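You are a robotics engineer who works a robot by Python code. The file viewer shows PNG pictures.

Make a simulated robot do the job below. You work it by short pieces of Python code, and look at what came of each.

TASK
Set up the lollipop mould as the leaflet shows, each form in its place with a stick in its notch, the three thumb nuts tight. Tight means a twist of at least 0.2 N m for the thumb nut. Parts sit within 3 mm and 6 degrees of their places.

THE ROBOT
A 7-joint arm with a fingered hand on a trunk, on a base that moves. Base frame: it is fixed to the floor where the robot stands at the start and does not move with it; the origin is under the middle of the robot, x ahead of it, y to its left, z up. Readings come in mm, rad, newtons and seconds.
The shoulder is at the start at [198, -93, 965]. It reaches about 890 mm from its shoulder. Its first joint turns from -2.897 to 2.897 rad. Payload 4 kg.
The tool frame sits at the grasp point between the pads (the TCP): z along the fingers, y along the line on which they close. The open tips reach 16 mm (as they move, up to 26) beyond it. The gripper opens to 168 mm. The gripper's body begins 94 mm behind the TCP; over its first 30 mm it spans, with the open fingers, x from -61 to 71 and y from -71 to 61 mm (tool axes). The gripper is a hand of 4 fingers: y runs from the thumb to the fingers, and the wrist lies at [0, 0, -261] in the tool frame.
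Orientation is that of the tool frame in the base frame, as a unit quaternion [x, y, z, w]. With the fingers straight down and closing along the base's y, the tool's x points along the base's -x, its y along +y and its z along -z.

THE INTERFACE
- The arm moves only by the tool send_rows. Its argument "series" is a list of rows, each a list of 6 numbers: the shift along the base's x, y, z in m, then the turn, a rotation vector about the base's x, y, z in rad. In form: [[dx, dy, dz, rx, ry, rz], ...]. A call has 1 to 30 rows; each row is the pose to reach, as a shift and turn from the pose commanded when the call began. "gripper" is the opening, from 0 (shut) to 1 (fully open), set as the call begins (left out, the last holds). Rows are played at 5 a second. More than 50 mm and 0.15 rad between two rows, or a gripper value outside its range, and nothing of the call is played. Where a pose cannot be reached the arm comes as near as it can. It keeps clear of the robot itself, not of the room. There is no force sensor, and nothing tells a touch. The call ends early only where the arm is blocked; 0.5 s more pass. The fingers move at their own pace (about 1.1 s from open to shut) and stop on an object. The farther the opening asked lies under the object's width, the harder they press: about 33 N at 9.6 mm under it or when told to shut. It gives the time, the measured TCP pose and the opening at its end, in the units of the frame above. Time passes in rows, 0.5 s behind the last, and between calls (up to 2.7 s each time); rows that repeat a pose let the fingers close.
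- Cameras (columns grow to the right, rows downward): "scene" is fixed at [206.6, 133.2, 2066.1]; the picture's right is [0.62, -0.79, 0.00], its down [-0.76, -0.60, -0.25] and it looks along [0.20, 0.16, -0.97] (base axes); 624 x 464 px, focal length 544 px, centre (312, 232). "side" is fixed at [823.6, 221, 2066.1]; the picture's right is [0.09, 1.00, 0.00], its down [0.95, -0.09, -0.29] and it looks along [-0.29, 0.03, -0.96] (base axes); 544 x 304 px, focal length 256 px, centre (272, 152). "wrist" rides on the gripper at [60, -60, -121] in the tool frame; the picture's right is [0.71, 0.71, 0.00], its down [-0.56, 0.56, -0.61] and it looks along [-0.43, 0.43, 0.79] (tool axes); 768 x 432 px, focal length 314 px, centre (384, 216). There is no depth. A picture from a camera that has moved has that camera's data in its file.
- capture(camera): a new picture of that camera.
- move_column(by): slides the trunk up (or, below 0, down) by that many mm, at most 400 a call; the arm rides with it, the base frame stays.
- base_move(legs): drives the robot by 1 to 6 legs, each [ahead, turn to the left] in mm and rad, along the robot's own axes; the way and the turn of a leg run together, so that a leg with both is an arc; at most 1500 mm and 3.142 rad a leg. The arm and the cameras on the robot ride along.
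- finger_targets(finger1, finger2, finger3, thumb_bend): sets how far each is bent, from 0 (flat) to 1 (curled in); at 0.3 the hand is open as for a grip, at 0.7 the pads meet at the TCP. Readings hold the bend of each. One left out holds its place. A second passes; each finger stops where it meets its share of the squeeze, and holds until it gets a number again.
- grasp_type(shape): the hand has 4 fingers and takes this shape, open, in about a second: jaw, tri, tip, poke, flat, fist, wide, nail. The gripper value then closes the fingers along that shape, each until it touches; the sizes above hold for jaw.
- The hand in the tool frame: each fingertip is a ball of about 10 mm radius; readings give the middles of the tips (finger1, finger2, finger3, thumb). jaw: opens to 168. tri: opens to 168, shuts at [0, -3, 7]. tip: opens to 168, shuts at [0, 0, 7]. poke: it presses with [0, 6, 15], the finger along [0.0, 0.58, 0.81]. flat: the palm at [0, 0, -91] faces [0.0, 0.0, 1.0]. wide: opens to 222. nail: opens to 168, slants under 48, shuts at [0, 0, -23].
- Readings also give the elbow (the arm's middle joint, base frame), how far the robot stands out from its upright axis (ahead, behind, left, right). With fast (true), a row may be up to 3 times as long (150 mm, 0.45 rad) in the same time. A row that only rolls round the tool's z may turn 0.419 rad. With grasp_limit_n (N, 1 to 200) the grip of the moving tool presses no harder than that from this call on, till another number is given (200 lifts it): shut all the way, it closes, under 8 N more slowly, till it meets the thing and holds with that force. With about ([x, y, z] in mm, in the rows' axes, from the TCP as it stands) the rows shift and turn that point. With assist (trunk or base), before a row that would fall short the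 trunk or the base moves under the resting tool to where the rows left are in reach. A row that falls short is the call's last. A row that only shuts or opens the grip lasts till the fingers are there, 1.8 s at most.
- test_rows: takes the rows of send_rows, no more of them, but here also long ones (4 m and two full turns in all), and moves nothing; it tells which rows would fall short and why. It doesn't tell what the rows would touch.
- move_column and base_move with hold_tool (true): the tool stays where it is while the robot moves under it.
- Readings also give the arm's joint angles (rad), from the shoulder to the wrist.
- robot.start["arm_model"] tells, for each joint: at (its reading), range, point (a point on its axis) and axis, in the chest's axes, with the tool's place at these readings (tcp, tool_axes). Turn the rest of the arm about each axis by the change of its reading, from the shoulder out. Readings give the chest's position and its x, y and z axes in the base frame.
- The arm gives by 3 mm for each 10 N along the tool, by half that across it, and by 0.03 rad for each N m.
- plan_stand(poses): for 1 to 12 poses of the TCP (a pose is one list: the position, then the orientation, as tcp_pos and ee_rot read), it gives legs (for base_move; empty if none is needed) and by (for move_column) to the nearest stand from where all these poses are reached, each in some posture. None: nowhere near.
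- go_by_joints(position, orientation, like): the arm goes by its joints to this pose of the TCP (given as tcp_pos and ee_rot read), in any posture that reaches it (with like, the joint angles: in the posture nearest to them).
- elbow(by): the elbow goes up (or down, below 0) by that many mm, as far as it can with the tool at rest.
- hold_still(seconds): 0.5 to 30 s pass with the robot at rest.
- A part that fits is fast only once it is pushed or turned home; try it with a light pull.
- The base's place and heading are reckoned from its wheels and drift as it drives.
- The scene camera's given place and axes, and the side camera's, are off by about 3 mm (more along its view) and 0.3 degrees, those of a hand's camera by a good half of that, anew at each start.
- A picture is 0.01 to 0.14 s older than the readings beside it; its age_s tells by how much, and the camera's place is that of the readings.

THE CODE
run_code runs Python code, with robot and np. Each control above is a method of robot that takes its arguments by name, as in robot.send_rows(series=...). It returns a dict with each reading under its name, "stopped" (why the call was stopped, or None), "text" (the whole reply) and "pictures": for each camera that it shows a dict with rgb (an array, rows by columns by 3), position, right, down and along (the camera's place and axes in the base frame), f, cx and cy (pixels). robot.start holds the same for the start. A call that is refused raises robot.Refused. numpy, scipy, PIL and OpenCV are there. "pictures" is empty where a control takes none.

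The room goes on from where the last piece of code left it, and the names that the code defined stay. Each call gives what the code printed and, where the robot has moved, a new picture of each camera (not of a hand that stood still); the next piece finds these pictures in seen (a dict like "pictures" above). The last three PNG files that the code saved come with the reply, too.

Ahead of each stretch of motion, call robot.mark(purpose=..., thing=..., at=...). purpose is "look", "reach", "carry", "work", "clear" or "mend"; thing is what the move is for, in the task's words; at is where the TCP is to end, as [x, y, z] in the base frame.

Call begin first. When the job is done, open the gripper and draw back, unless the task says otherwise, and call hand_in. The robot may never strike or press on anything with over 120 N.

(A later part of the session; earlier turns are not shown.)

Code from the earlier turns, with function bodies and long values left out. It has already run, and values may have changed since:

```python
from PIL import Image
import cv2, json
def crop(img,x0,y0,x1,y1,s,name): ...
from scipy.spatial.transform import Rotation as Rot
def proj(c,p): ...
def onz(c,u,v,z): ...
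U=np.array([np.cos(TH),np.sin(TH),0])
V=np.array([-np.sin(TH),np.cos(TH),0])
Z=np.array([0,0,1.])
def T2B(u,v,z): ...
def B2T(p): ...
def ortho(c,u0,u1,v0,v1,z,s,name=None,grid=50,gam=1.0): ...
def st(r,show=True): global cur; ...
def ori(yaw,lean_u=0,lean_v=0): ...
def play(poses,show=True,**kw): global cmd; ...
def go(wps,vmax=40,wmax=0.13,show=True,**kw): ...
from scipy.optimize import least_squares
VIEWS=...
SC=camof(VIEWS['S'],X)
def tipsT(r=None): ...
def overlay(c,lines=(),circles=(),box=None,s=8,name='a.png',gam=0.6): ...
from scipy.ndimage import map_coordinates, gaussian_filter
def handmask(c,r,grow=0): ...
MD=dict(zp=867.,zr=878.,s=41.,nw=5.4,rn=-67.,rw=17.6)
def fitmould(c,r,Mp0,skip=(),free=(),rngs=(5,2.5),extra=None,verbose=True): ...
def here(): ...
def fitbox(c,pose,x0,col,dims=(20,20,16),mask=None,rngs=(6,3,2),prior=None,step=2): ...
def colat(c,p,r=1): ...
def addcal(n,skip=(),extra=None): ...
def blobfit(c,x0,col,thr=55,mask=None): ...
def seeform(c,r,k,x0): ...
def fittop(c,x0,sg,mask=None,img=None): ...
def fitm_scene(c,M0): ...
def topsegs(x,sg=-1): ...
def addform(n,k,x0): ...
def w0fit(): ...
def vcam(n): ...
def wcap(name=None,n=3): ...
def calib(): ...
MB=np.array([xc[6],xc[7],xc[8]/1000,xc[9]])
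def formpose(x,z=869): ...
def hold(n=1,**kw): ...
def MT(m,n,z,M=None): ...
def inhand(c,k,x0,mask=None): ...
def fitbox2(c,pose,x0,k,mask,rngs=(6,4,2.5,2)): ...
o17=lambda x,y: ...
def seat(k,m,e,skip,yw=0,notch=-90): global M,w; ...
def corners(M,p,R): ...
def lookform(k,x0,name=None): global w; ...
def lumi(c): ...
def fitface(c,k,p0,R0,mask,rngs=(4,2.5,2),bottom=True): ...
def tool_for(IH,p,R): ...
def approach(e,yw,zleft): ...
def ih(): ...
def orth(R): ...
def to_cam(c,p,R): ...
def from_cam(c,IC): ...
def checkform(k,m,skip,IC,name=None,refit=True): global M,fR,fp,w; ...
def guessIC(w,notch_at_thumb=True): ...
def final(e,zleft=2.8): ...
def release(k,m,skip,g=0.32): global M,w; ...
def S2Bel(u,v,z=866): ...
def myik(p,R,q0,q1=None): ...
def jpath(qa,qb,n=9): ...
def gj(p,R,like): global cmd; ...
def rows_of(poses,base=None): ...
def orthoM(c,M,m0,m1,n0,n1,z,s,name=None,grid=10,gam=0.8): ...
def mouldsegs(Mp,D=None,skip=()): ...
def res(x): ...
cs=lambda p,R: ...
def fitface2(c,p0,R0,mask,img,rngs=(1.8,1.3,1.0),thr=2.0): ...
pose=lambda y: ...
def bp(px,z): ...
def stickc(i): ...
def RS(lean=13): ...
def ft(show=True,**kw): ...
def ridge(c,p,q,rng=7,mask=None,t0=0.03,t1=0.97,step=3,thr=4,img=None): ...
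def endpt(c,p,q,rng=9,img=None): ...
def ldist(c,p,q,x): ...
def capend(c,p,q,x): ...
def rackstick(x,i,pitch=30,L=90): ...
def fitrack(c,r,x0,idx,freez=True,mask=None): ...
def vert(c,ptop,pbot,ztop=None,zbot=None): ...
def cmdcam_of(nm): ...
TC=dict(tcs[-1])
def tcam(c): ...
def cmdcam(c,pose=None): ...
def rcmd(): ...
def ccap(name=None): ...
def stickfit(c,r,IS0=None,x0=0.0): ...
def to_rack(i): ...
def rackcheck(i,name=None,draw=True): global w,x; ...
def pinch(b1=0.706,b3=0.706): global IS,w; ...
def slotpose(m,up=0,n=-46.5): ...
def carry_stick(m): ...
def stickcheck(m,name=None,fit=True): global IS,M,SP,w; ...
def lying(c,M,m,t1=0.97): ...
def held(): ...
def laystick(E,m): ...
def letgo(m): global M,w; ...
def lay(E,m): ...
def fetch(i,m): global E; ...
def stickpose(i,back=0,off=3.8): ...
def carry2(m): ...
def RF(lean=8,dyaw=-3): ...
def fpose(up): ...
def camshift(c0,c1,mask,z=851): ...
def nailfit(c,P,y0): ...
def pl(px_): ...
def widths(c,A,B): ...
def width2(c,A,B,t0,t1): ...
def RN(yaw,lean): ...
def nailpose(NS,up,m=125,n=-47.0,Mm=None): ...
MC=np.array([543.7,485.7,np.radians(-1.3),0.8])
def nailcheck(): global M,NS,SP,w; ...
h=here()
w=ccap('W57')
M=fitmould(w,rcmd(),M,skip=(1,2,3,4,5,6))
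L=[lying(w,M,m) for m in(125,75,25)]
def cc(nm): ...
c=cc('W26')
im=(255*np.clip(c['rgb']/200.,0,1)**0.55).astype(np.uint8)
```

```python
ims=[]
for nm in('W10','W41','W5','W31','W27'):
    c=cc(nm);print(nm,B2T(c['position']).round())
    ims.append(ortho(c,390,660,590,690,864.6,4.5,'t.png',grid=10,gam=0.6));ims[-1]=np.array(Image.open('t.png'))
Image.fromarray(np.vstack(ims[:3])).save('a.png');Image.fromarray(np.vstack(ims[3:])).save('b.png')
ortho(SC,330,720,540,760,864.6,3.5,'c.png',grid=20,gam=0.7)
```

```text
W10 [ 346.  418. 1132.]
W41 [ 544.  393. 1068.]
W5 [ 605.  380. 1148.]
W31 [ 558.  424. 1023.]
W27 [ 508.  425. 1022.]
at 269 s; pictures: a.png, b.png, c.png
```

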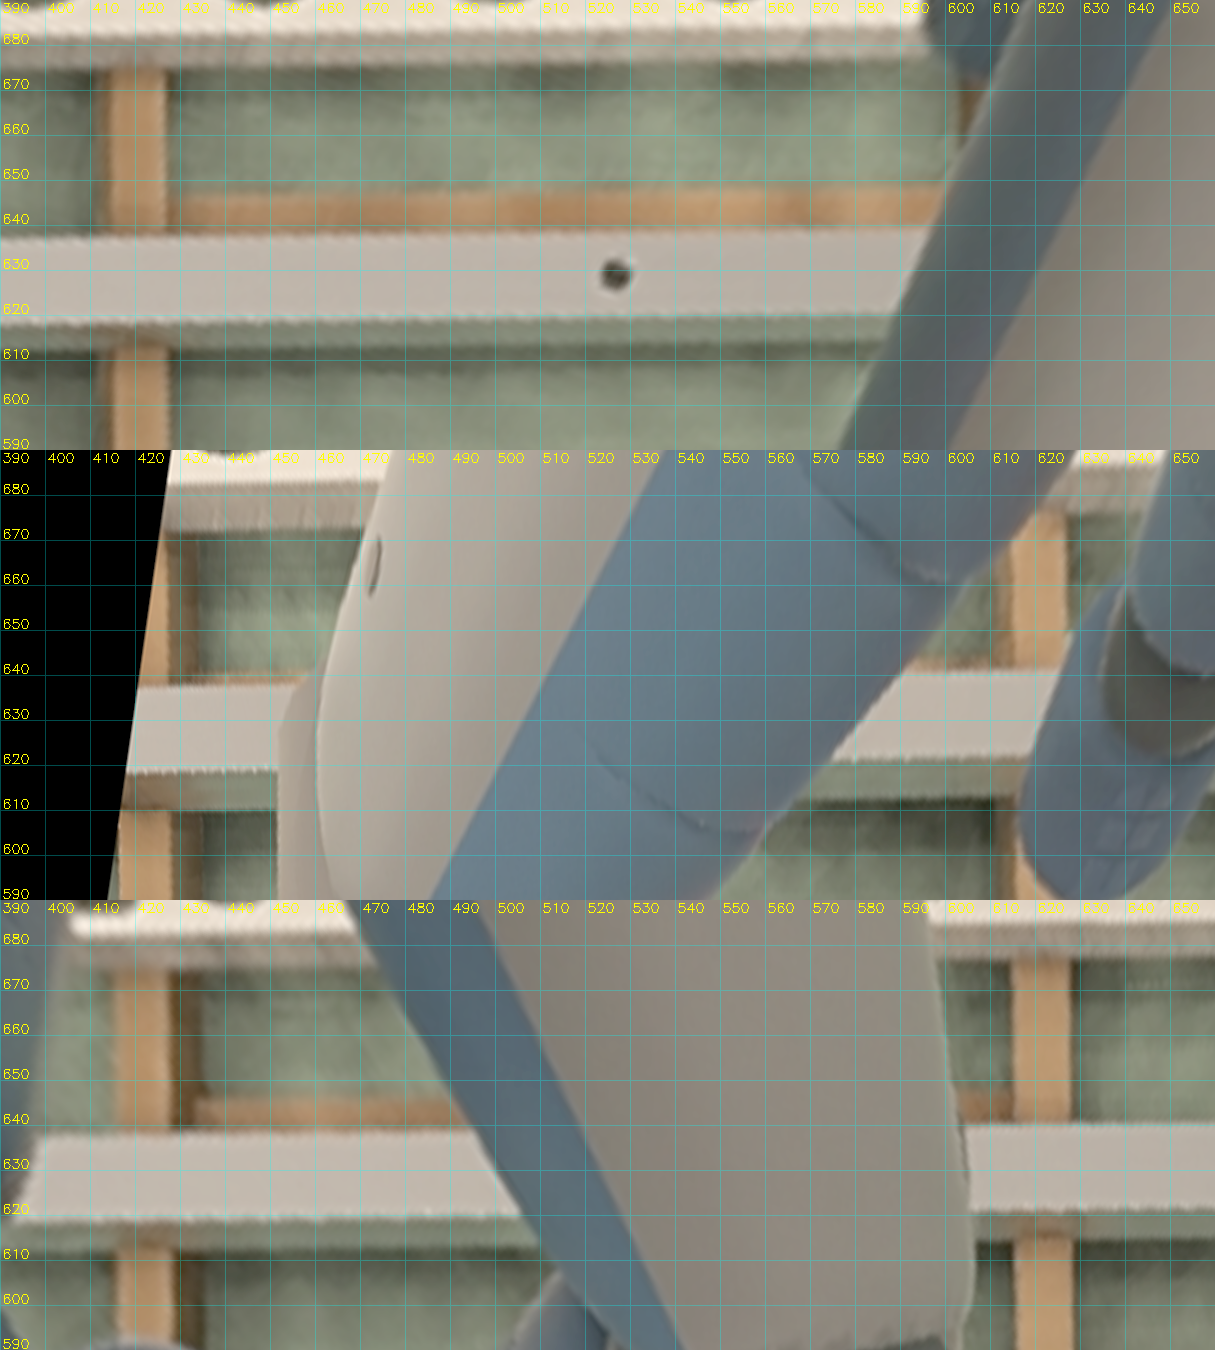

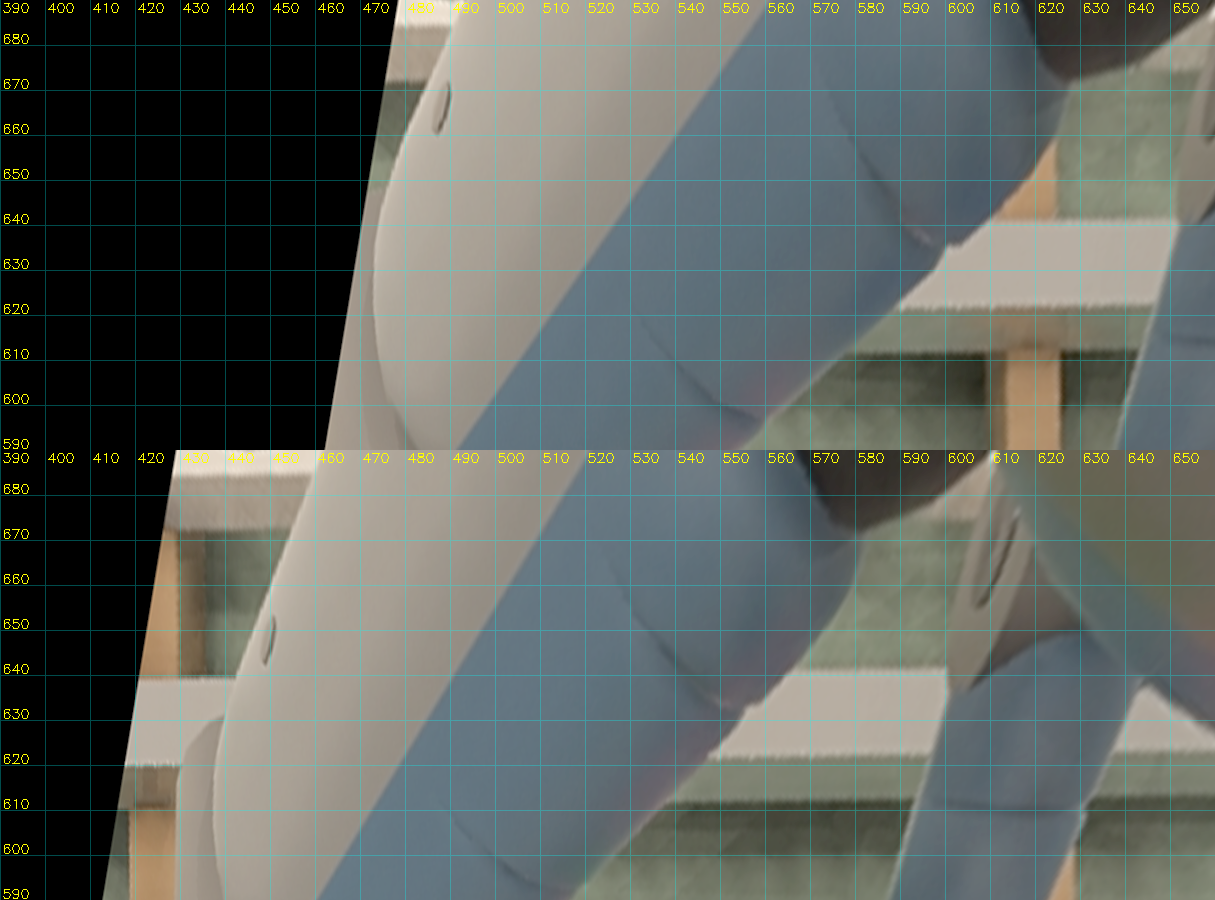

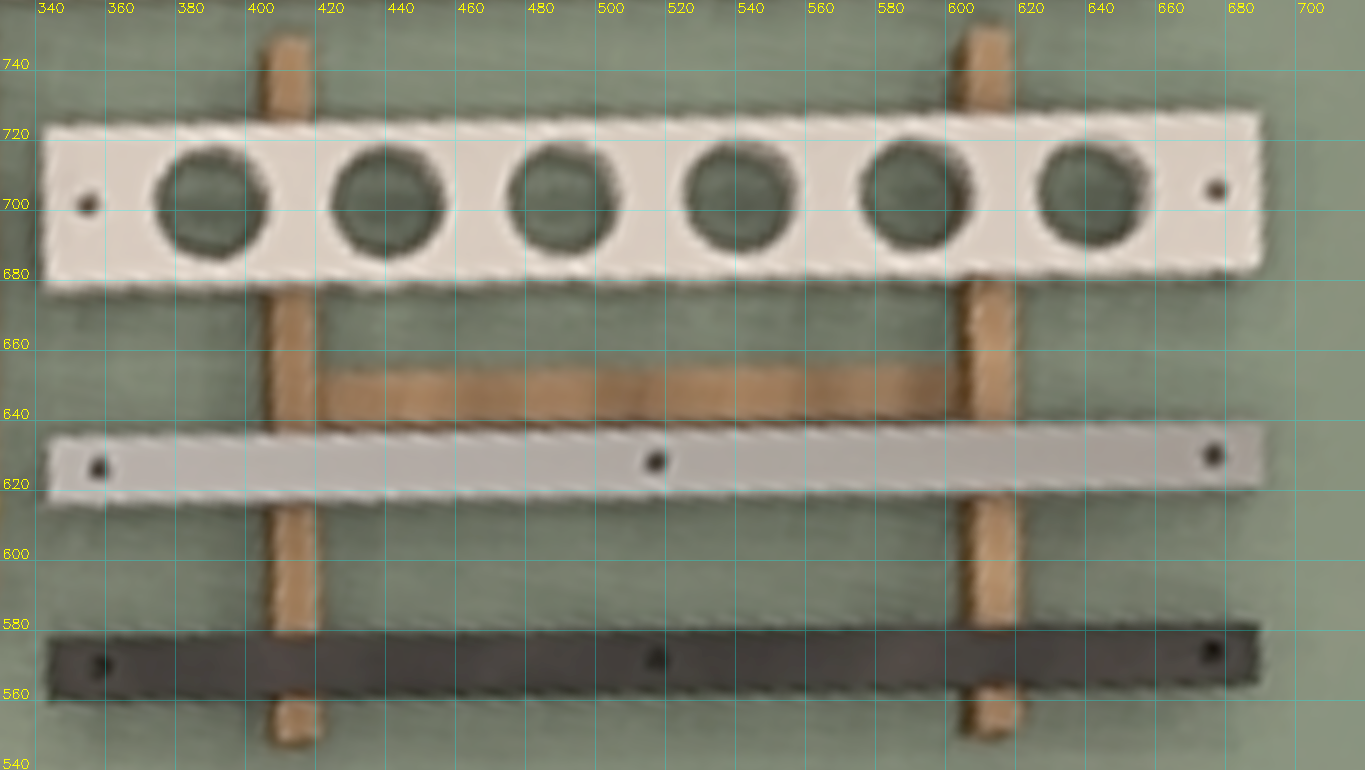

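```python
STC=np.array([521.8,565.8,866.7]);STA=0.55
robot.mark(purpose='reach',thing='black strip',at=T2B(*(STC+[0,0,3.5])).round().tolist())
r=robot.grasp_type(shape='jaw');st(r)
go([((575,530,930),ori(152)),(STC+[2,-2,45],ori(135+STA+1)),(STC+[0,0,27],ori(135+STA))],vmax=32,gripper=0.31)
w=ccap('W58')
Image.fromarray((255*(w['rgb']/255.)**0.6).astype(np.uint8)).resize((1536,864),Image.LANCZOS).save('a.png')
```

```text
t 269.5 stop None | tcpT [647.28 459.14 933.2 ] z [ 0.   -0.05 -1.  ] y [-1.    0.04 -0.  ] gap 166.3
  q [ 0.24  0.51  0.42  1.76  0.09  0.98 -2.72] bend [0.29, 0.31, 0.34, 0.31] tips [[94.6, -0.1, 5.4], [0.6, 91.0, 8.2], [-85.8, -0.2, 9.2], [-0.3, -88.9, 7.5]] trunk [-588.0, 2.0] base [204.5, -23.0, 0.513]
t 271.8 stop None | tcpT [521.32 565.77 894.6 ] z [ 0. -0. -1.] y [-0.71  0.7  -0.  ] gap 50.0
  q [-0.12  0.64  0.42  1.92  0.    0.8  -1.68] bend [0.59, 0.59, 0.59, 0.58] tips [[32.1, 0.7, 6.6], [0.1, 31.9, 6.1], [-33.2, 0.4, 6.3], [0.2, -33.3, 5.7]] trunk [-588.0, 2.0] base [204.5, -23.0, 0.513]
at 272 s; pictures: scene, wrist, side, a.png
```

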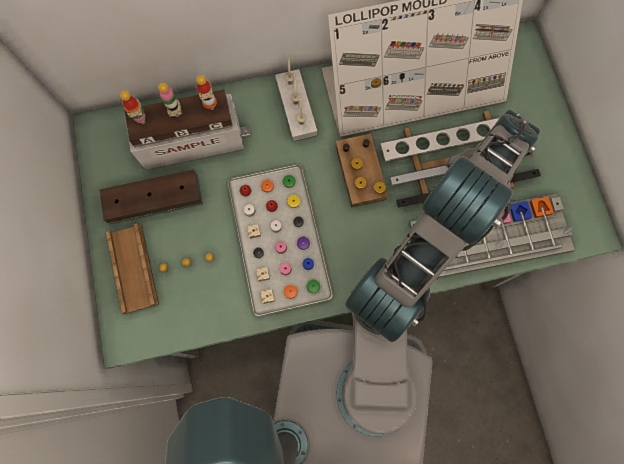

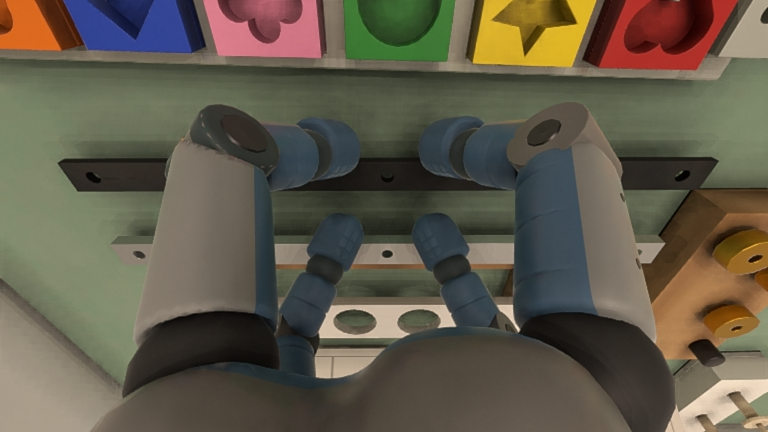

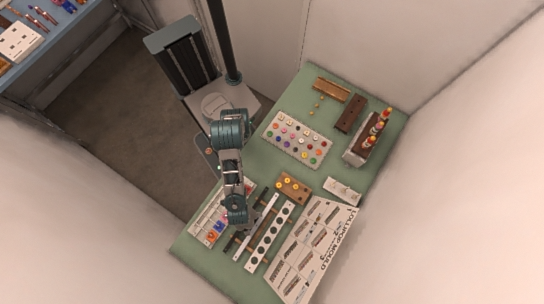

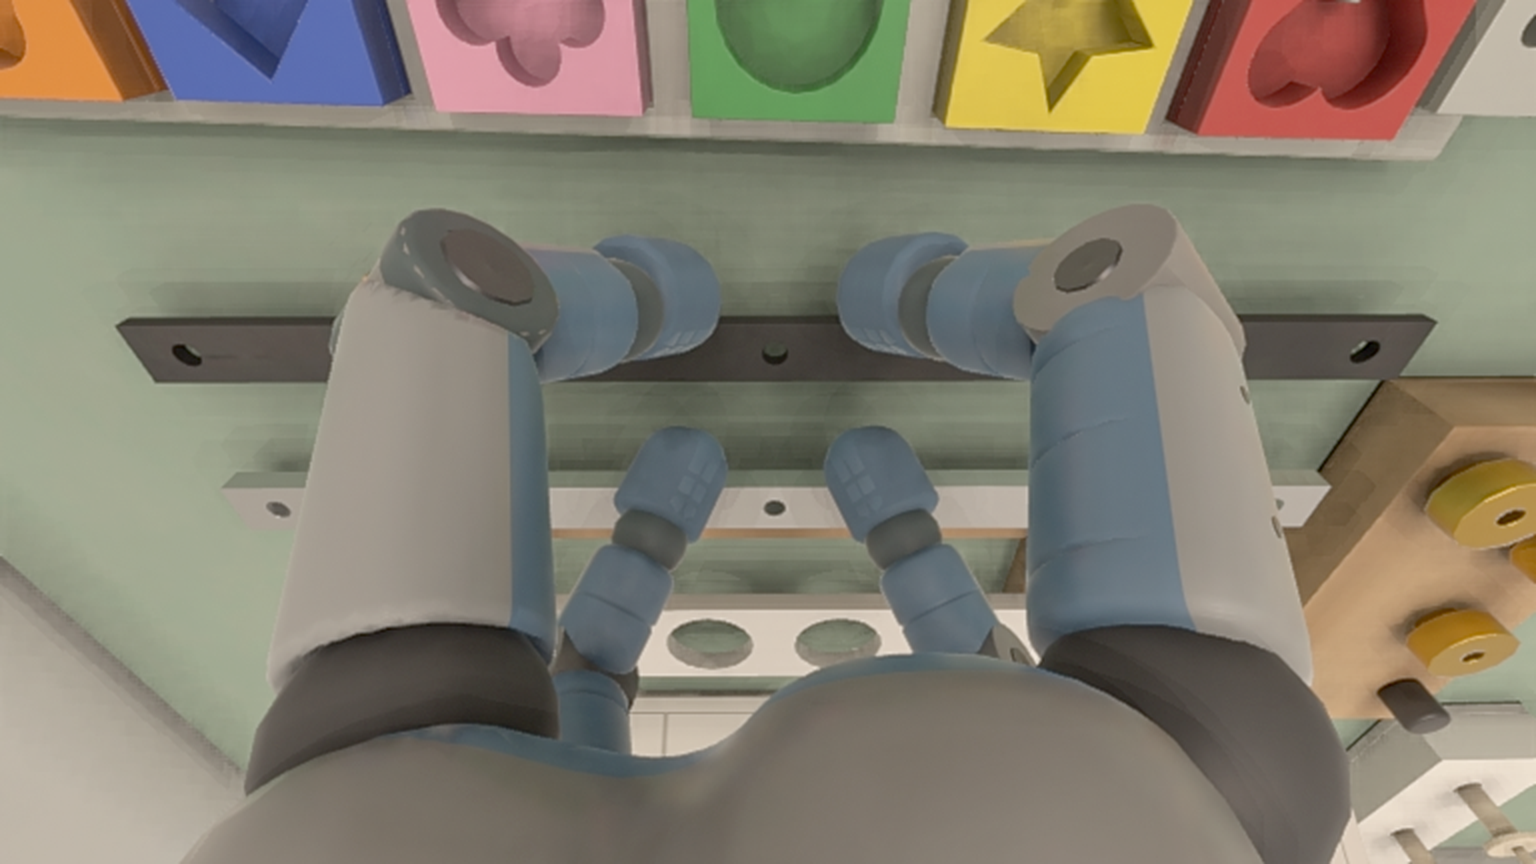

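```python
import inspect
print(MD,TC.keys(),[ (k,TC[k]) for k in TC if k!='rgb'])
Image.fromarray(w['rgb']).resize((1536,864),Image.LANCZOS).save('a.png')
```

```text
{'zp': 868.0, 'zr': np.float64(877.5233135546496), 's': 41.0, 'nw': np.float64(5.545624143467488), 'rn': np.float64(-66.86200993019092), 'rw': np.float64(17.458132701701597), 'nf': np.float64(-25.903514586249695), 'nb': 26.0, 's0': np.float64(-93.0828112994664), 's1': np.float64(-98.50520439014049), 'zs': np.float64(877.4798928099999), 'zt': np.float64(880.1858451429956), 'pw': np.float64(14.931774335663134), 'p0': np.float64(150.1190259665832), 'p1': np.float64(169.95611501339442)} dict_keys(['position', 'right', 'down', 'along', 'f', 'cx', 'cy', 'age_s', 'rgb']) [('position', array([  59.4 ,  -63.  , -121.63])), ('right', array([0.71, 0.71, 0.  ])), ('down', array([-0.56,  0.56, -0.62])), ('along', array([-0.44,  0.43,  0.79])), ('f', 314.1), ('cx', 384.0), ('cy', 216.0), ('age_s', 0.105)]
at 272 s; pictures: a.png
```

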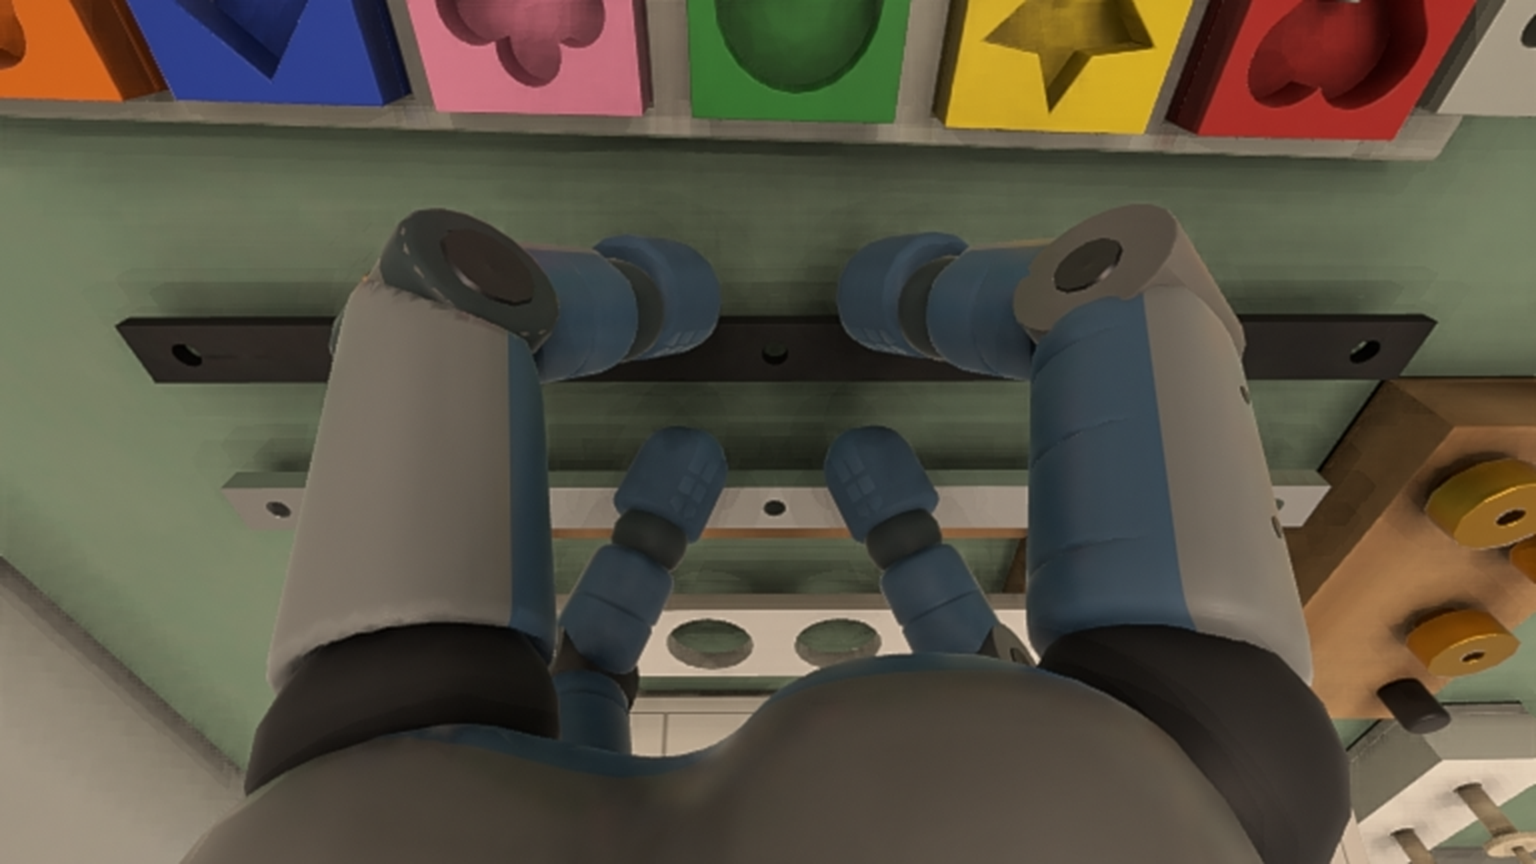

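```python
w=cc('W58')
ims=[]
for (x,y) in [(93,177),(387,176),(682,175),(139,255),(387,254),(640,252)]:
    im=(255*(w['rgb'][y-20:y+20,x-40 if x>100 else x-40:x+40]/255.)**0.5).astype(np.uint8)
    ims.append(np.array(Image.fromarray(im).resize((640,320),Image.BICUBIC)))
Image.fromarray(np.vstack([np.hstack(ims[:3]),np.hstack(ims[3:])])).save('a.png')
for p in [(93,177),(387.5,176.5),(682.5,175)]: print(B2T(onz(w,*p,868.7)))
for p in [(139,255),(387,254)]: print(B2T(onz(w,*p,872.6)))
ortho(w,330,710,500,720,868.7,4,'b.png',grid=20,gam=0.6)
```

```text
[681.76 568.56 868.7 ]
[522.62 566.8  868.7 ]
[364.15 564.43 868.7 ]
[680.59 623.88 872.6 ]
[522.12 621.51 872.6 ]
at 272 s; pictures: a.png, b.png
```

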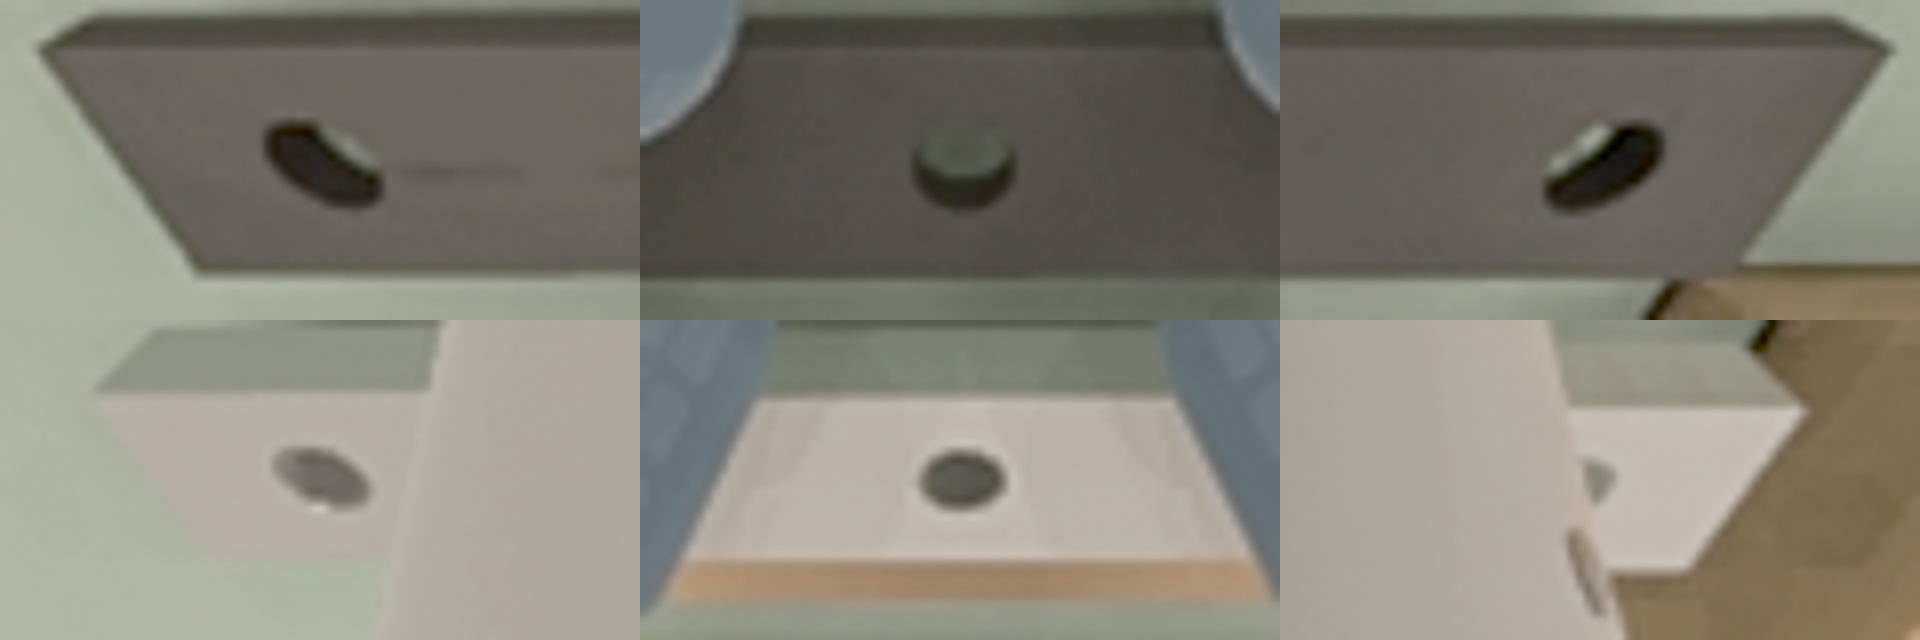

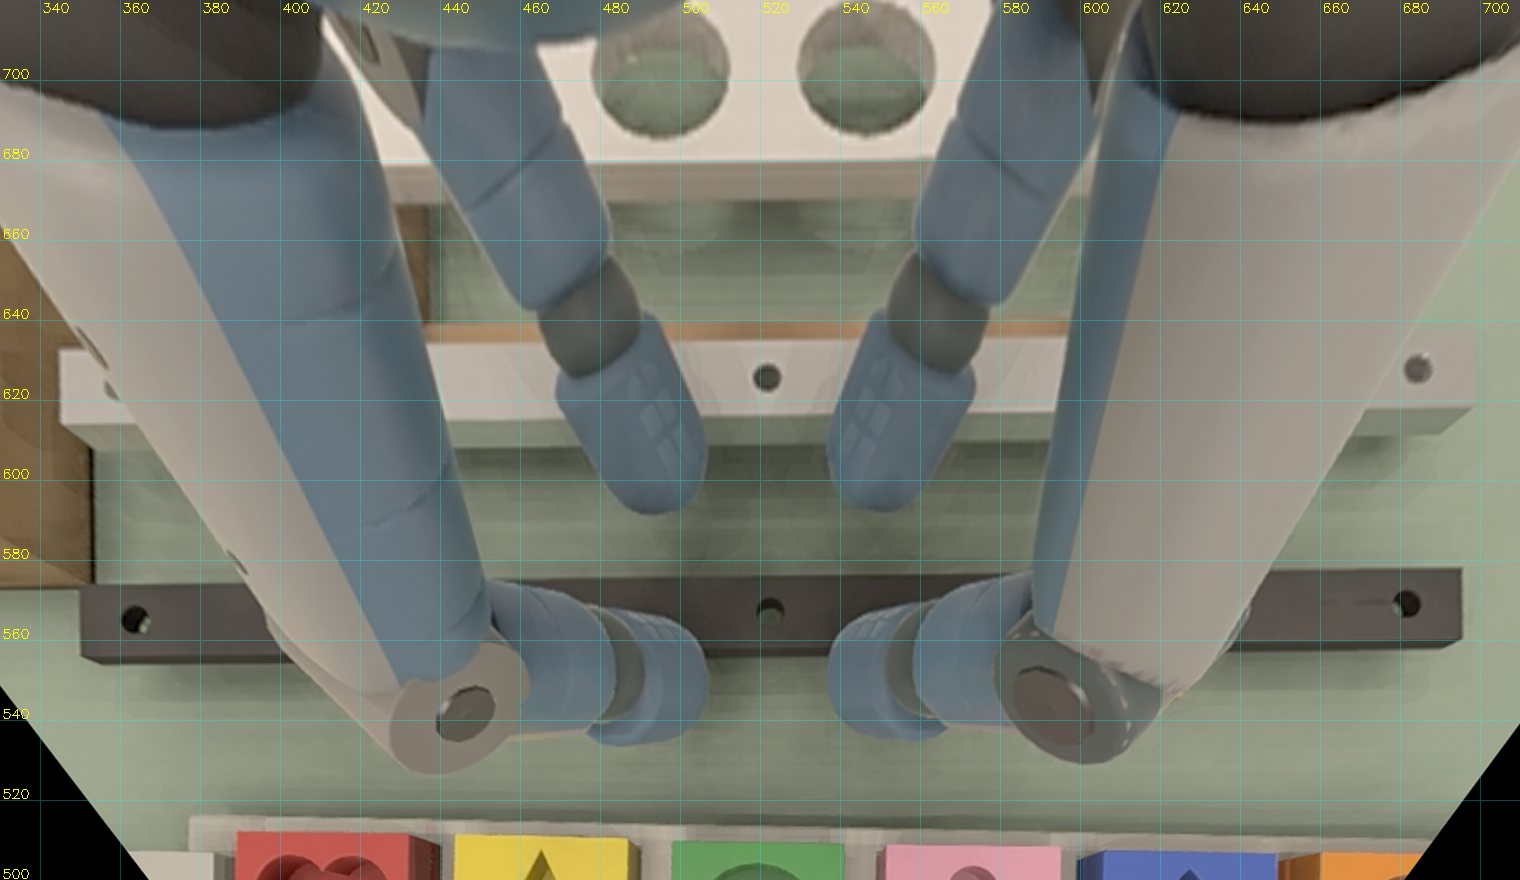

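```python
STC=np.array([522.8,566.6,866.7]);STA=0.7
Rs_=ori(135+STA)
robot.mark(purpose='reach',thing='black strip',at=T2B(STC[0],STC[1],869.8).tolist())
go([(np.array([STC[0],STC[1],880]),Rs_),(np.array([STC[0],STC[1],869.8]),Rs_)],vmax=10)
w0=ccap('W59')
hold(2,gripper=0.18)
print(tipsT())
w=ccap('W60')
Image.fromarray(np.vstack([w0['rgb'],w['rgb']])).resize((1536,1728),Image.LANCZOS).save('a.png')
```

```text
t 273.1 stop None | tcpT [522.14 566.19 870.4 ] z [-0. -0. -1.] y [-0.71  0.7  -0.  ] gap 51.8
  q [-0.12  0.63  0.48  1.93  0.    0.74 -1.68] bend [0.58, 0.58, 0.58, 0.58] tips [[35.4, -0.5, 6.7], [-0.2, 35.1, 6.7], [-36.4, -0.1, 7.1], [-0.1, -36.1, 6.9]] trunk [-588.0, 2.0] base [204.5, -23.0, 0.513]
t 274.5 stop None | tcpT [522.22 566.25 870.4 ] z [-0. -0. -1.] y [-0.71  0.7  -0.  ] gap 33.7
  q [-0.12  0.63  0.48  1.93  0.    0.73 -1.68] bend [0.64, 0.64, 0.64, 0.62] tips [[22.8, -0.7, 5.5], [0.5, 23.8, 4.8], [-23.0, -0.2, 4.1], [-0.2, -22.9, 5.1]] trunk [-588.0, 2.0] base [204.5, -23.0, 0.513]
[[506.78 549.44 864.95]
 [504.85 582.52 865.56]
 [538.44 582.55 866.25]
 [538.74 550.38 865.34]]
at 275 s; pictures: scene, wrist, side, a.png
```

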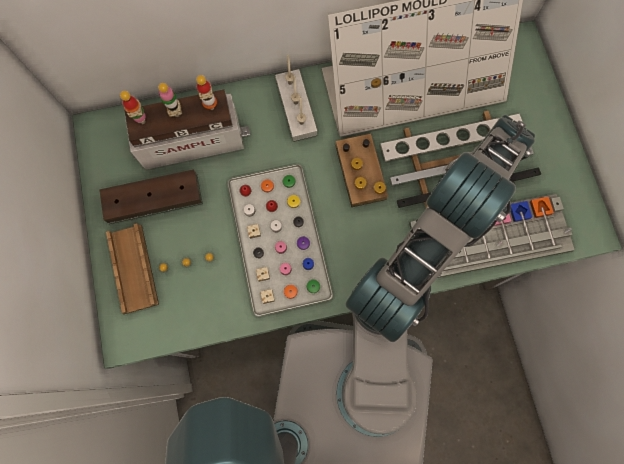

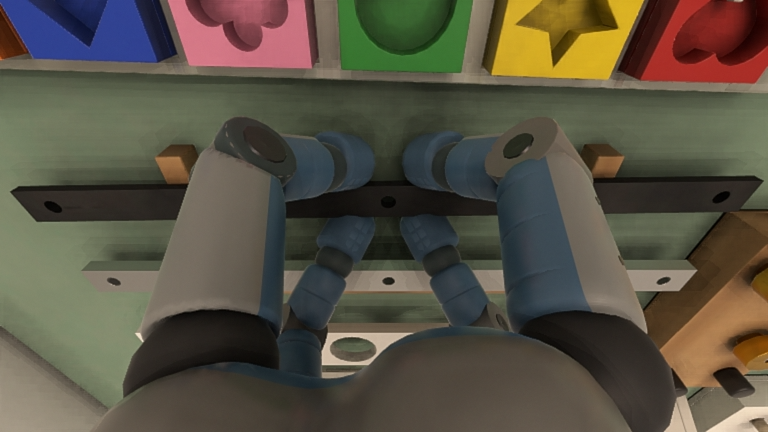

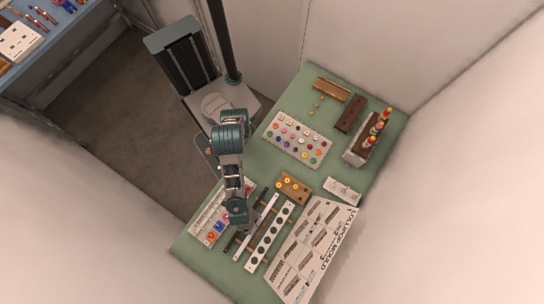

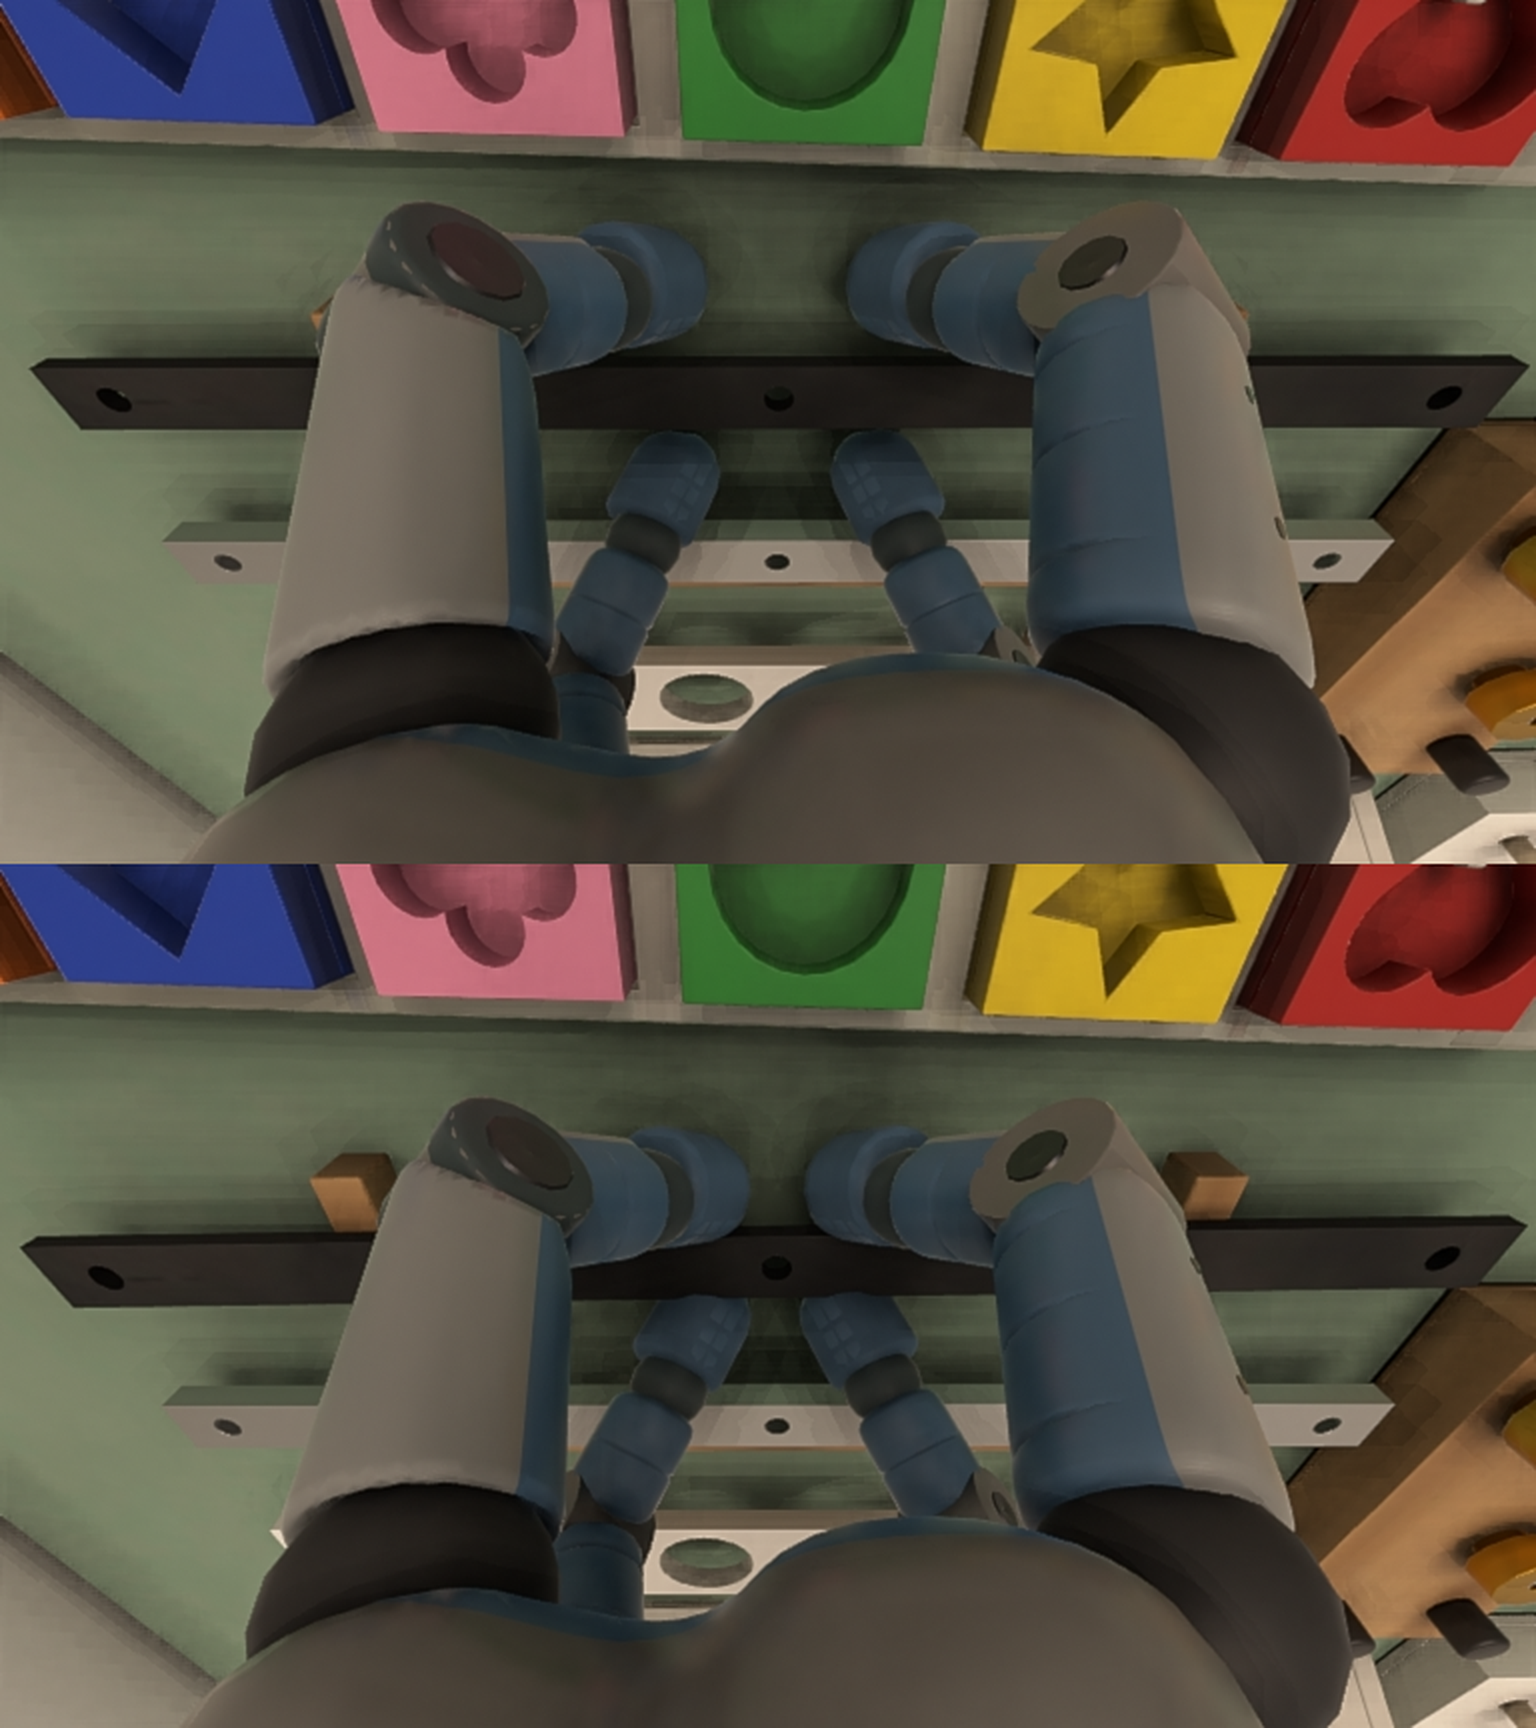

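```python
def ptedges(c,pts,rng=3,mask=None,thr=2,img=None,sig=0.5):
    """pts: list of (P,Tangent,Inward,sign); returns list of (k,pixel,normal)"""
    g=gaussian_filter(np.log(c['rgb'].astype(float).mean(2)+8)*40 if img is None else img,sig);out=[]
    for k,(P,Tn,I,sg) in enumerate(pts):
        if (P-c['position'])@c['along']<20: continue
        x=proj(c,P);d=proj(c,P+0.1*Tn)-x;d/=np.linalg.norm(d);n=np.array([-d[1],d[0]]);n=n if n@(proj(c,P+0.1*I)-x)>0 else -n
        if not(rng+1<x[0]<g.shape[1]-rng-1 and rng+1<x[1]<g.shape[0]-rng-1): continue
        if mask is not None and mask[int(x[1]),int(x[0])]: continue
        s=np.arange(-rng,rng+.01,0.25);pr=0
        for o in(-.6,0,.6):
            xy=x+s[:,None]*n+o*d-0.5;pr=pr+map_coordinates(g,[xy[:,1],xy[:,0]],order=3,prefilter=False)/3
        gr=-np.gradient(pr,0.25)*sg if sg else np.abs(np.gradient(pr,0.25));j=np.argmax(gr)
        if gr[j]<thr or j<2 or j>len(s)-3: continue
        ww=np.clip(gr[max(0,j-4):j+5]-0.6*gr[j],0,None);sj=(s[max(0,j-4):j+5]*ww).sum()/ww.sum()
        out.append((k,x+sj*n,n))
    return out
BT=np.stack([U,V,Z],1)
def ppose(x):
    "x=(u,v,z,yaw,pitch(+u end up),roll(+v side up)) degrees; returns origin, R in base"
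    return T2B(*x[:3]),BT@Rot.from_euler('ZYX',[x[3],-x[4],x[5]],degrees=True).as_matrix()
def barpts(x,D):
    o,R=ppose(x);e=np.eye(3);L,W,Th,s,r=D['L']/2,D['W']/2,D['T'],D['s'],D['r'];S=[]
    add=lambda p,t,i,sg,tag:S.append((o+R@np.array(p,float),R@np.array(t,float),R@np.array(i,float),sg,tag))
    for a in np.arange(-L+3,L-2,4):
        add((a,W,0),e[0],-e[1],D['sfar'],'far');add((a,-W,0),e[0],e[1],D['snear'],'near');add((a,-W,-Th),e[0],e[2],D['sbot'],'bot')
    for b in np.linspace(-W+2,W-2,10):
        add((L,b,0),e[1],-e[0],D['sfar'],'end');add((-L,b,0),e[1],e[0],D['sfar'],'end')
    for h in(-s,0,s):
        for t in np.radians(np.arange(0,360,15)):
            add((h+r*np.cos(t),r*np.sin(t),0),(-np.sin(t),np.cos(t),0),(-np.cos(t),-np.sin(t),0),D['shole'],'hole%+d'%np.sign(h))
    return S
def fitbar(c,x0,D,free=(),fix=(),rngs=(4,2,1.5),mask=None,thr=2,pts=barpts,verbose=True,prior=None):
    mask=handmask(c,rcmd()) if mask is None else mask
    idx=[i for i in range(6) if i not in fix];x0=np.array(x0,float)
    def un(y):
        x=x0.copy();x[idx]=y[:len(idx)];return x,{**D,**dict(zip(free,y[len(idx):]))}
    y=np.r_[x0[idx],[D[k] for k in free]]
    for rg in rngs:
        S=pts(*un(y));n0=len(S);E=ptedges(c,[s[:4] for s in S],rg,mask,thr)
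        def res(y):
            S=pts(*un(y));Pq=proj(c,np.array([S[min(k,len(S)-1)][0] for k,_,_ in E]))
            r=((Pq-np.array([e[1] for e in E]))*np.array([e[2] for e in E])).sum(1)
            return r if prior is None else np.r_[r,prior(un(y)[0])]
        so=least_squares(res,y,loss='cauchy',f_scale=0.3);y=so.x
    x,D2=un(y)
    if verbose:
        tags=np.array([S[k][4] for k,_,_ in E]);f=so.fun[:len(E)]
        print('part',x.round(2),{k:round(D2[k],2) for k in free},'n',len(E),'med',np.median(np.abs(f)).round(2),{t:(int((tags==t).sum()),round(float(np.median(f[tags==t])),2)) for t in sorted(set(tags))})
    return x,D2
def drawpts(c,S,box,s,name,gam=0.5):
    x0,y0,x1,y1=box
    im=np.array(Image.fromarray((255*(c['rgb']/255.)**gam).astype(np.uint8)[y0:y1,x0:x1]).resize((int((x1-x0)*s),int((y1-y0)*s)),Image.BICUBIC))
    for p in S:
        q=(proj(c,p[0])-[x0,y0])*s;cv2.circle(im,(int(q[0]*16-8),int(q[1]*16-8)),16,(255,0,255),-1,cv2.LINE_AA,4)
    if name: Image.fromarray(im).save(name)
    return im
DS=dict(L=344,W=18,T=4,s=158,r=3.65,sfar=1,snear=-1,sbot=1,shole=1)
HM=np.zeros((432,768),bool)
cv2.fillPoly(HMu:=np.zeros((432,768),np.uint8),[np.array([(120,432),(130,320),(160,150),(200,95),(378,105),(378,240),(340,320),(440,320),(396,240),(396,105),(590,95),(630,170),(665,330),(690,432)])],1);HM=HMu>0
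def barpts(x,D):
    o,R=ppose(x);e=np.eye(3);L,W,Th,s,r=D['L']/2,D['W']/2,D['T'],D['s'],D['r'];S=[]
    add=lambda p,t,i,sg,tag:S.append((o+R@np.array(p,float),R@np.array(t,float),R@np.array(i,float),sg,tag))
    for a in np.linspace(-L+8,L-8,165):
        add((a,W,0),e[0],-e[1],D['sfar'],'far');add((a,-W,0),e[0],e[1],D['snear'],'near');add((a,-W,-Th),e[0],e[2],D['sbot'],'bot')
    for b in np.linspace(-W+2,W-2,10):
        add((L,b,0),e[1],-e[0],D['sfar'],'end');add((-L,b,0),e[1],e[0],D['sfar'],'end')
    for h in(-s,0,s):
        for t in np.radians(np.arange(0,360,15)):
            add((h+r*np.cos(t),r*np.sin(t),0),(-np.sin(t),np.cos(t),0),(-np.cos(t),-np.sin(t),0),D['shole'],'hole%+d'%np.sign(h))
    return S
for nm in['W58','W59']:
    c=cc(nm);x,D2=fitbar(c,[522.8,566.6,869.2,0.7,0,0],DS,free=('L','W','T','r'),fix=(5,),mask=HM,pts=barpts,thr=1)
c=cc('W60');x,D3=fitbar(c,[522.8,566.9,870,1.3,0,0],D2,mask=HM,pts=barpts,thr=1,rngs=(4,3,2,1.5))
S=barpts(x,D3)
Image.fromarray(np.hstack([drawpts(c,S,(0,170,90,235),7,None),drawpts(c,S,(350,170,420,235),7,None),drawpts(c,S,(678,170,768,235),7,None)])).save('a.png')
```

```text
part [522.62 566.45 869.57   0.68   0.05   0.  ] {'L': np.float64(343.56), 'W': np.float64(17.88), 'T': np.float64(4.45), 'r': np.float64(3.37)} n 208 med 0.08 {np.str_('bot'): (47, -0.02), np.str_('end'): (20, 0.02), np.str_('far'): (36, -0.06), np.str_('hole+0'): (17, 0.14), np.str_('hole+1'): (20, -0.05), np.str_('hole-1'): (19, -0.08), np.str_('near'): (49, 0.02)}
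part [522.92 565.76 868.99   0.74   0.07   0.  ] {'L': np.float64(343.51), 'W': np.float64(17.9), 'T': np.float64(4.42), 'r': np.float64(3.37)} n 250 med 0.06 {np.str_('bot'): (56, -0.01), np.str_('end'): (19, -0.01), np.str_('far'): (47, -0.06), np.str_('hole+0'): (21, 0.2), np.str_('hole+1'): (24, -0.03), np.str_('hole-1'): (24, -0.1), np.str_('near'): (59, 0.02)}
part [523.45 566.32 870.33   1.19   0.69  -0.29] {} n 256 med 0.09 {np.str_('bot'): (57, 0.05), np.str_('end'): (19, 0.01), np.str_('far'): (49, -0.04), np.str_('hole+0'): (24, 0.19), np.str_('hole+1'): (24, -0.04), np.str_('hole-1'): (24, -0.09), np.str_('near'): (59, -0.01)}
at 275 s; pictures: a.png
```

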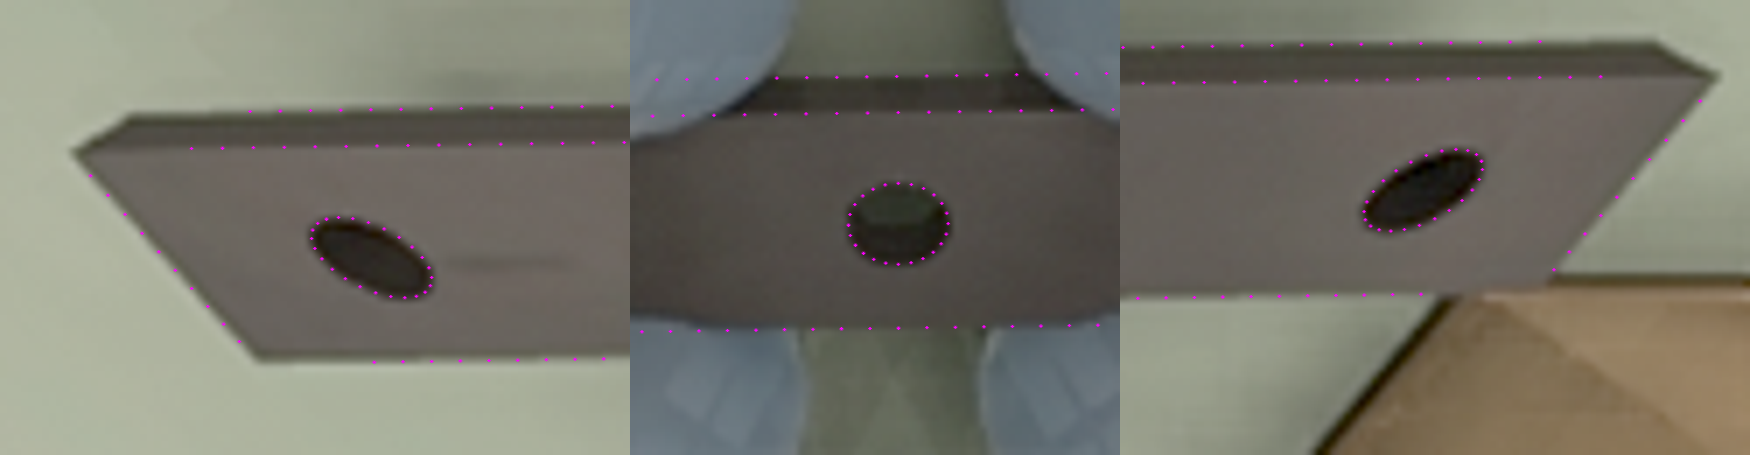

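```python
DS=dict(D2);xs=x.copy()
def inhand(x,pose=None):
    p,R=pose or cmd;o,Rp=ppose(x);return R.T@(o-p),R.T@Rp
def tcp_of(x,ih):
    o,Rp=ppose(x);R=Rp@ih[1].T;return B2T(o-R@ih[0]),R
def part_at(ih,pose=None):
    p,R=pose or cmd;o=p+R@ih[0];Rp=BT.T@R@ih[1];a=Rot.from_matrix(Rp).as_euler('ZYX',degrees=True);return np.r_[B2T(o),a[0],-a[1],a[2]]
ih=inhand(xs);print(ih[0],part_at(ih))
sc_=MT(0,-66.9,0,MC)
xt=np.array([sc_[0],sc_[1]+0.8,931,-1.25,0,0]);pt,Rt=tcp_of(xt,ih);print(pt)
robot.mark(purpose='carry',thing='black strip',at=T2B(*(pt-[0,0,36])).tolist())
h=here()
go([(h+[0,0,14],cmd[1]),(np.array([h[0]+3,h[1]-22,918]),Rt),(np.array([pt[0]-4,pt[1]+40,934]),Rt),(pt,Rt)],vmax=22)
w=ccap('W61')
Image.fromarray(w['rgb']).resize((1536,864),Image.LANCZOS).save('a.png')
x,_=fitbar(w,part_at(ih),DS,mask=HM,pts=barpts,thr=1,rngs=(4,3,2,1.5))
```

```text
[-0.25 -0.66 -0.53] [523.45 566.32 870.33   1.19   0.69  -0.29]
[541.54 419.92 930.48]
t 277.2 stop None | tcpT [542.   421.25 930.9 ] z [-0.01  0.01 -1.  ] y [-0.68  0.73  0.02] gap 32.8
  q [ 0.02  0.87  0.13  2.18 -0.02  0.84 -2.  ] bend [0.64, 0.64, 0.64, 0.63] tips [[22.8, -0.7, 5.5], [0.5, 23.8, 4.8], [-23.0, -0.2, 4.1], [-0.2, -22.9, 5.1]] trunk [-588.0, 2.0] base [204.5, -23.0, 0.513]
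part [542.17 419.62 931.08  -1.28  -0.33  -0.16] {} n 247 med 0.12 {np.str_('bot'): (57, -0.12), np.str_('end'): (20, 0.06), np.str_('far'): (48, -0.12), np.str_('hole+0'): (14, 0.19), np.str_('hole+1'): (24, -0.07), np.str_('hole-1'): (24, -0.11), np.str_('near'): (60, 0.09)}
at 277 s; pictures: scene, wrist, side, a.png
```

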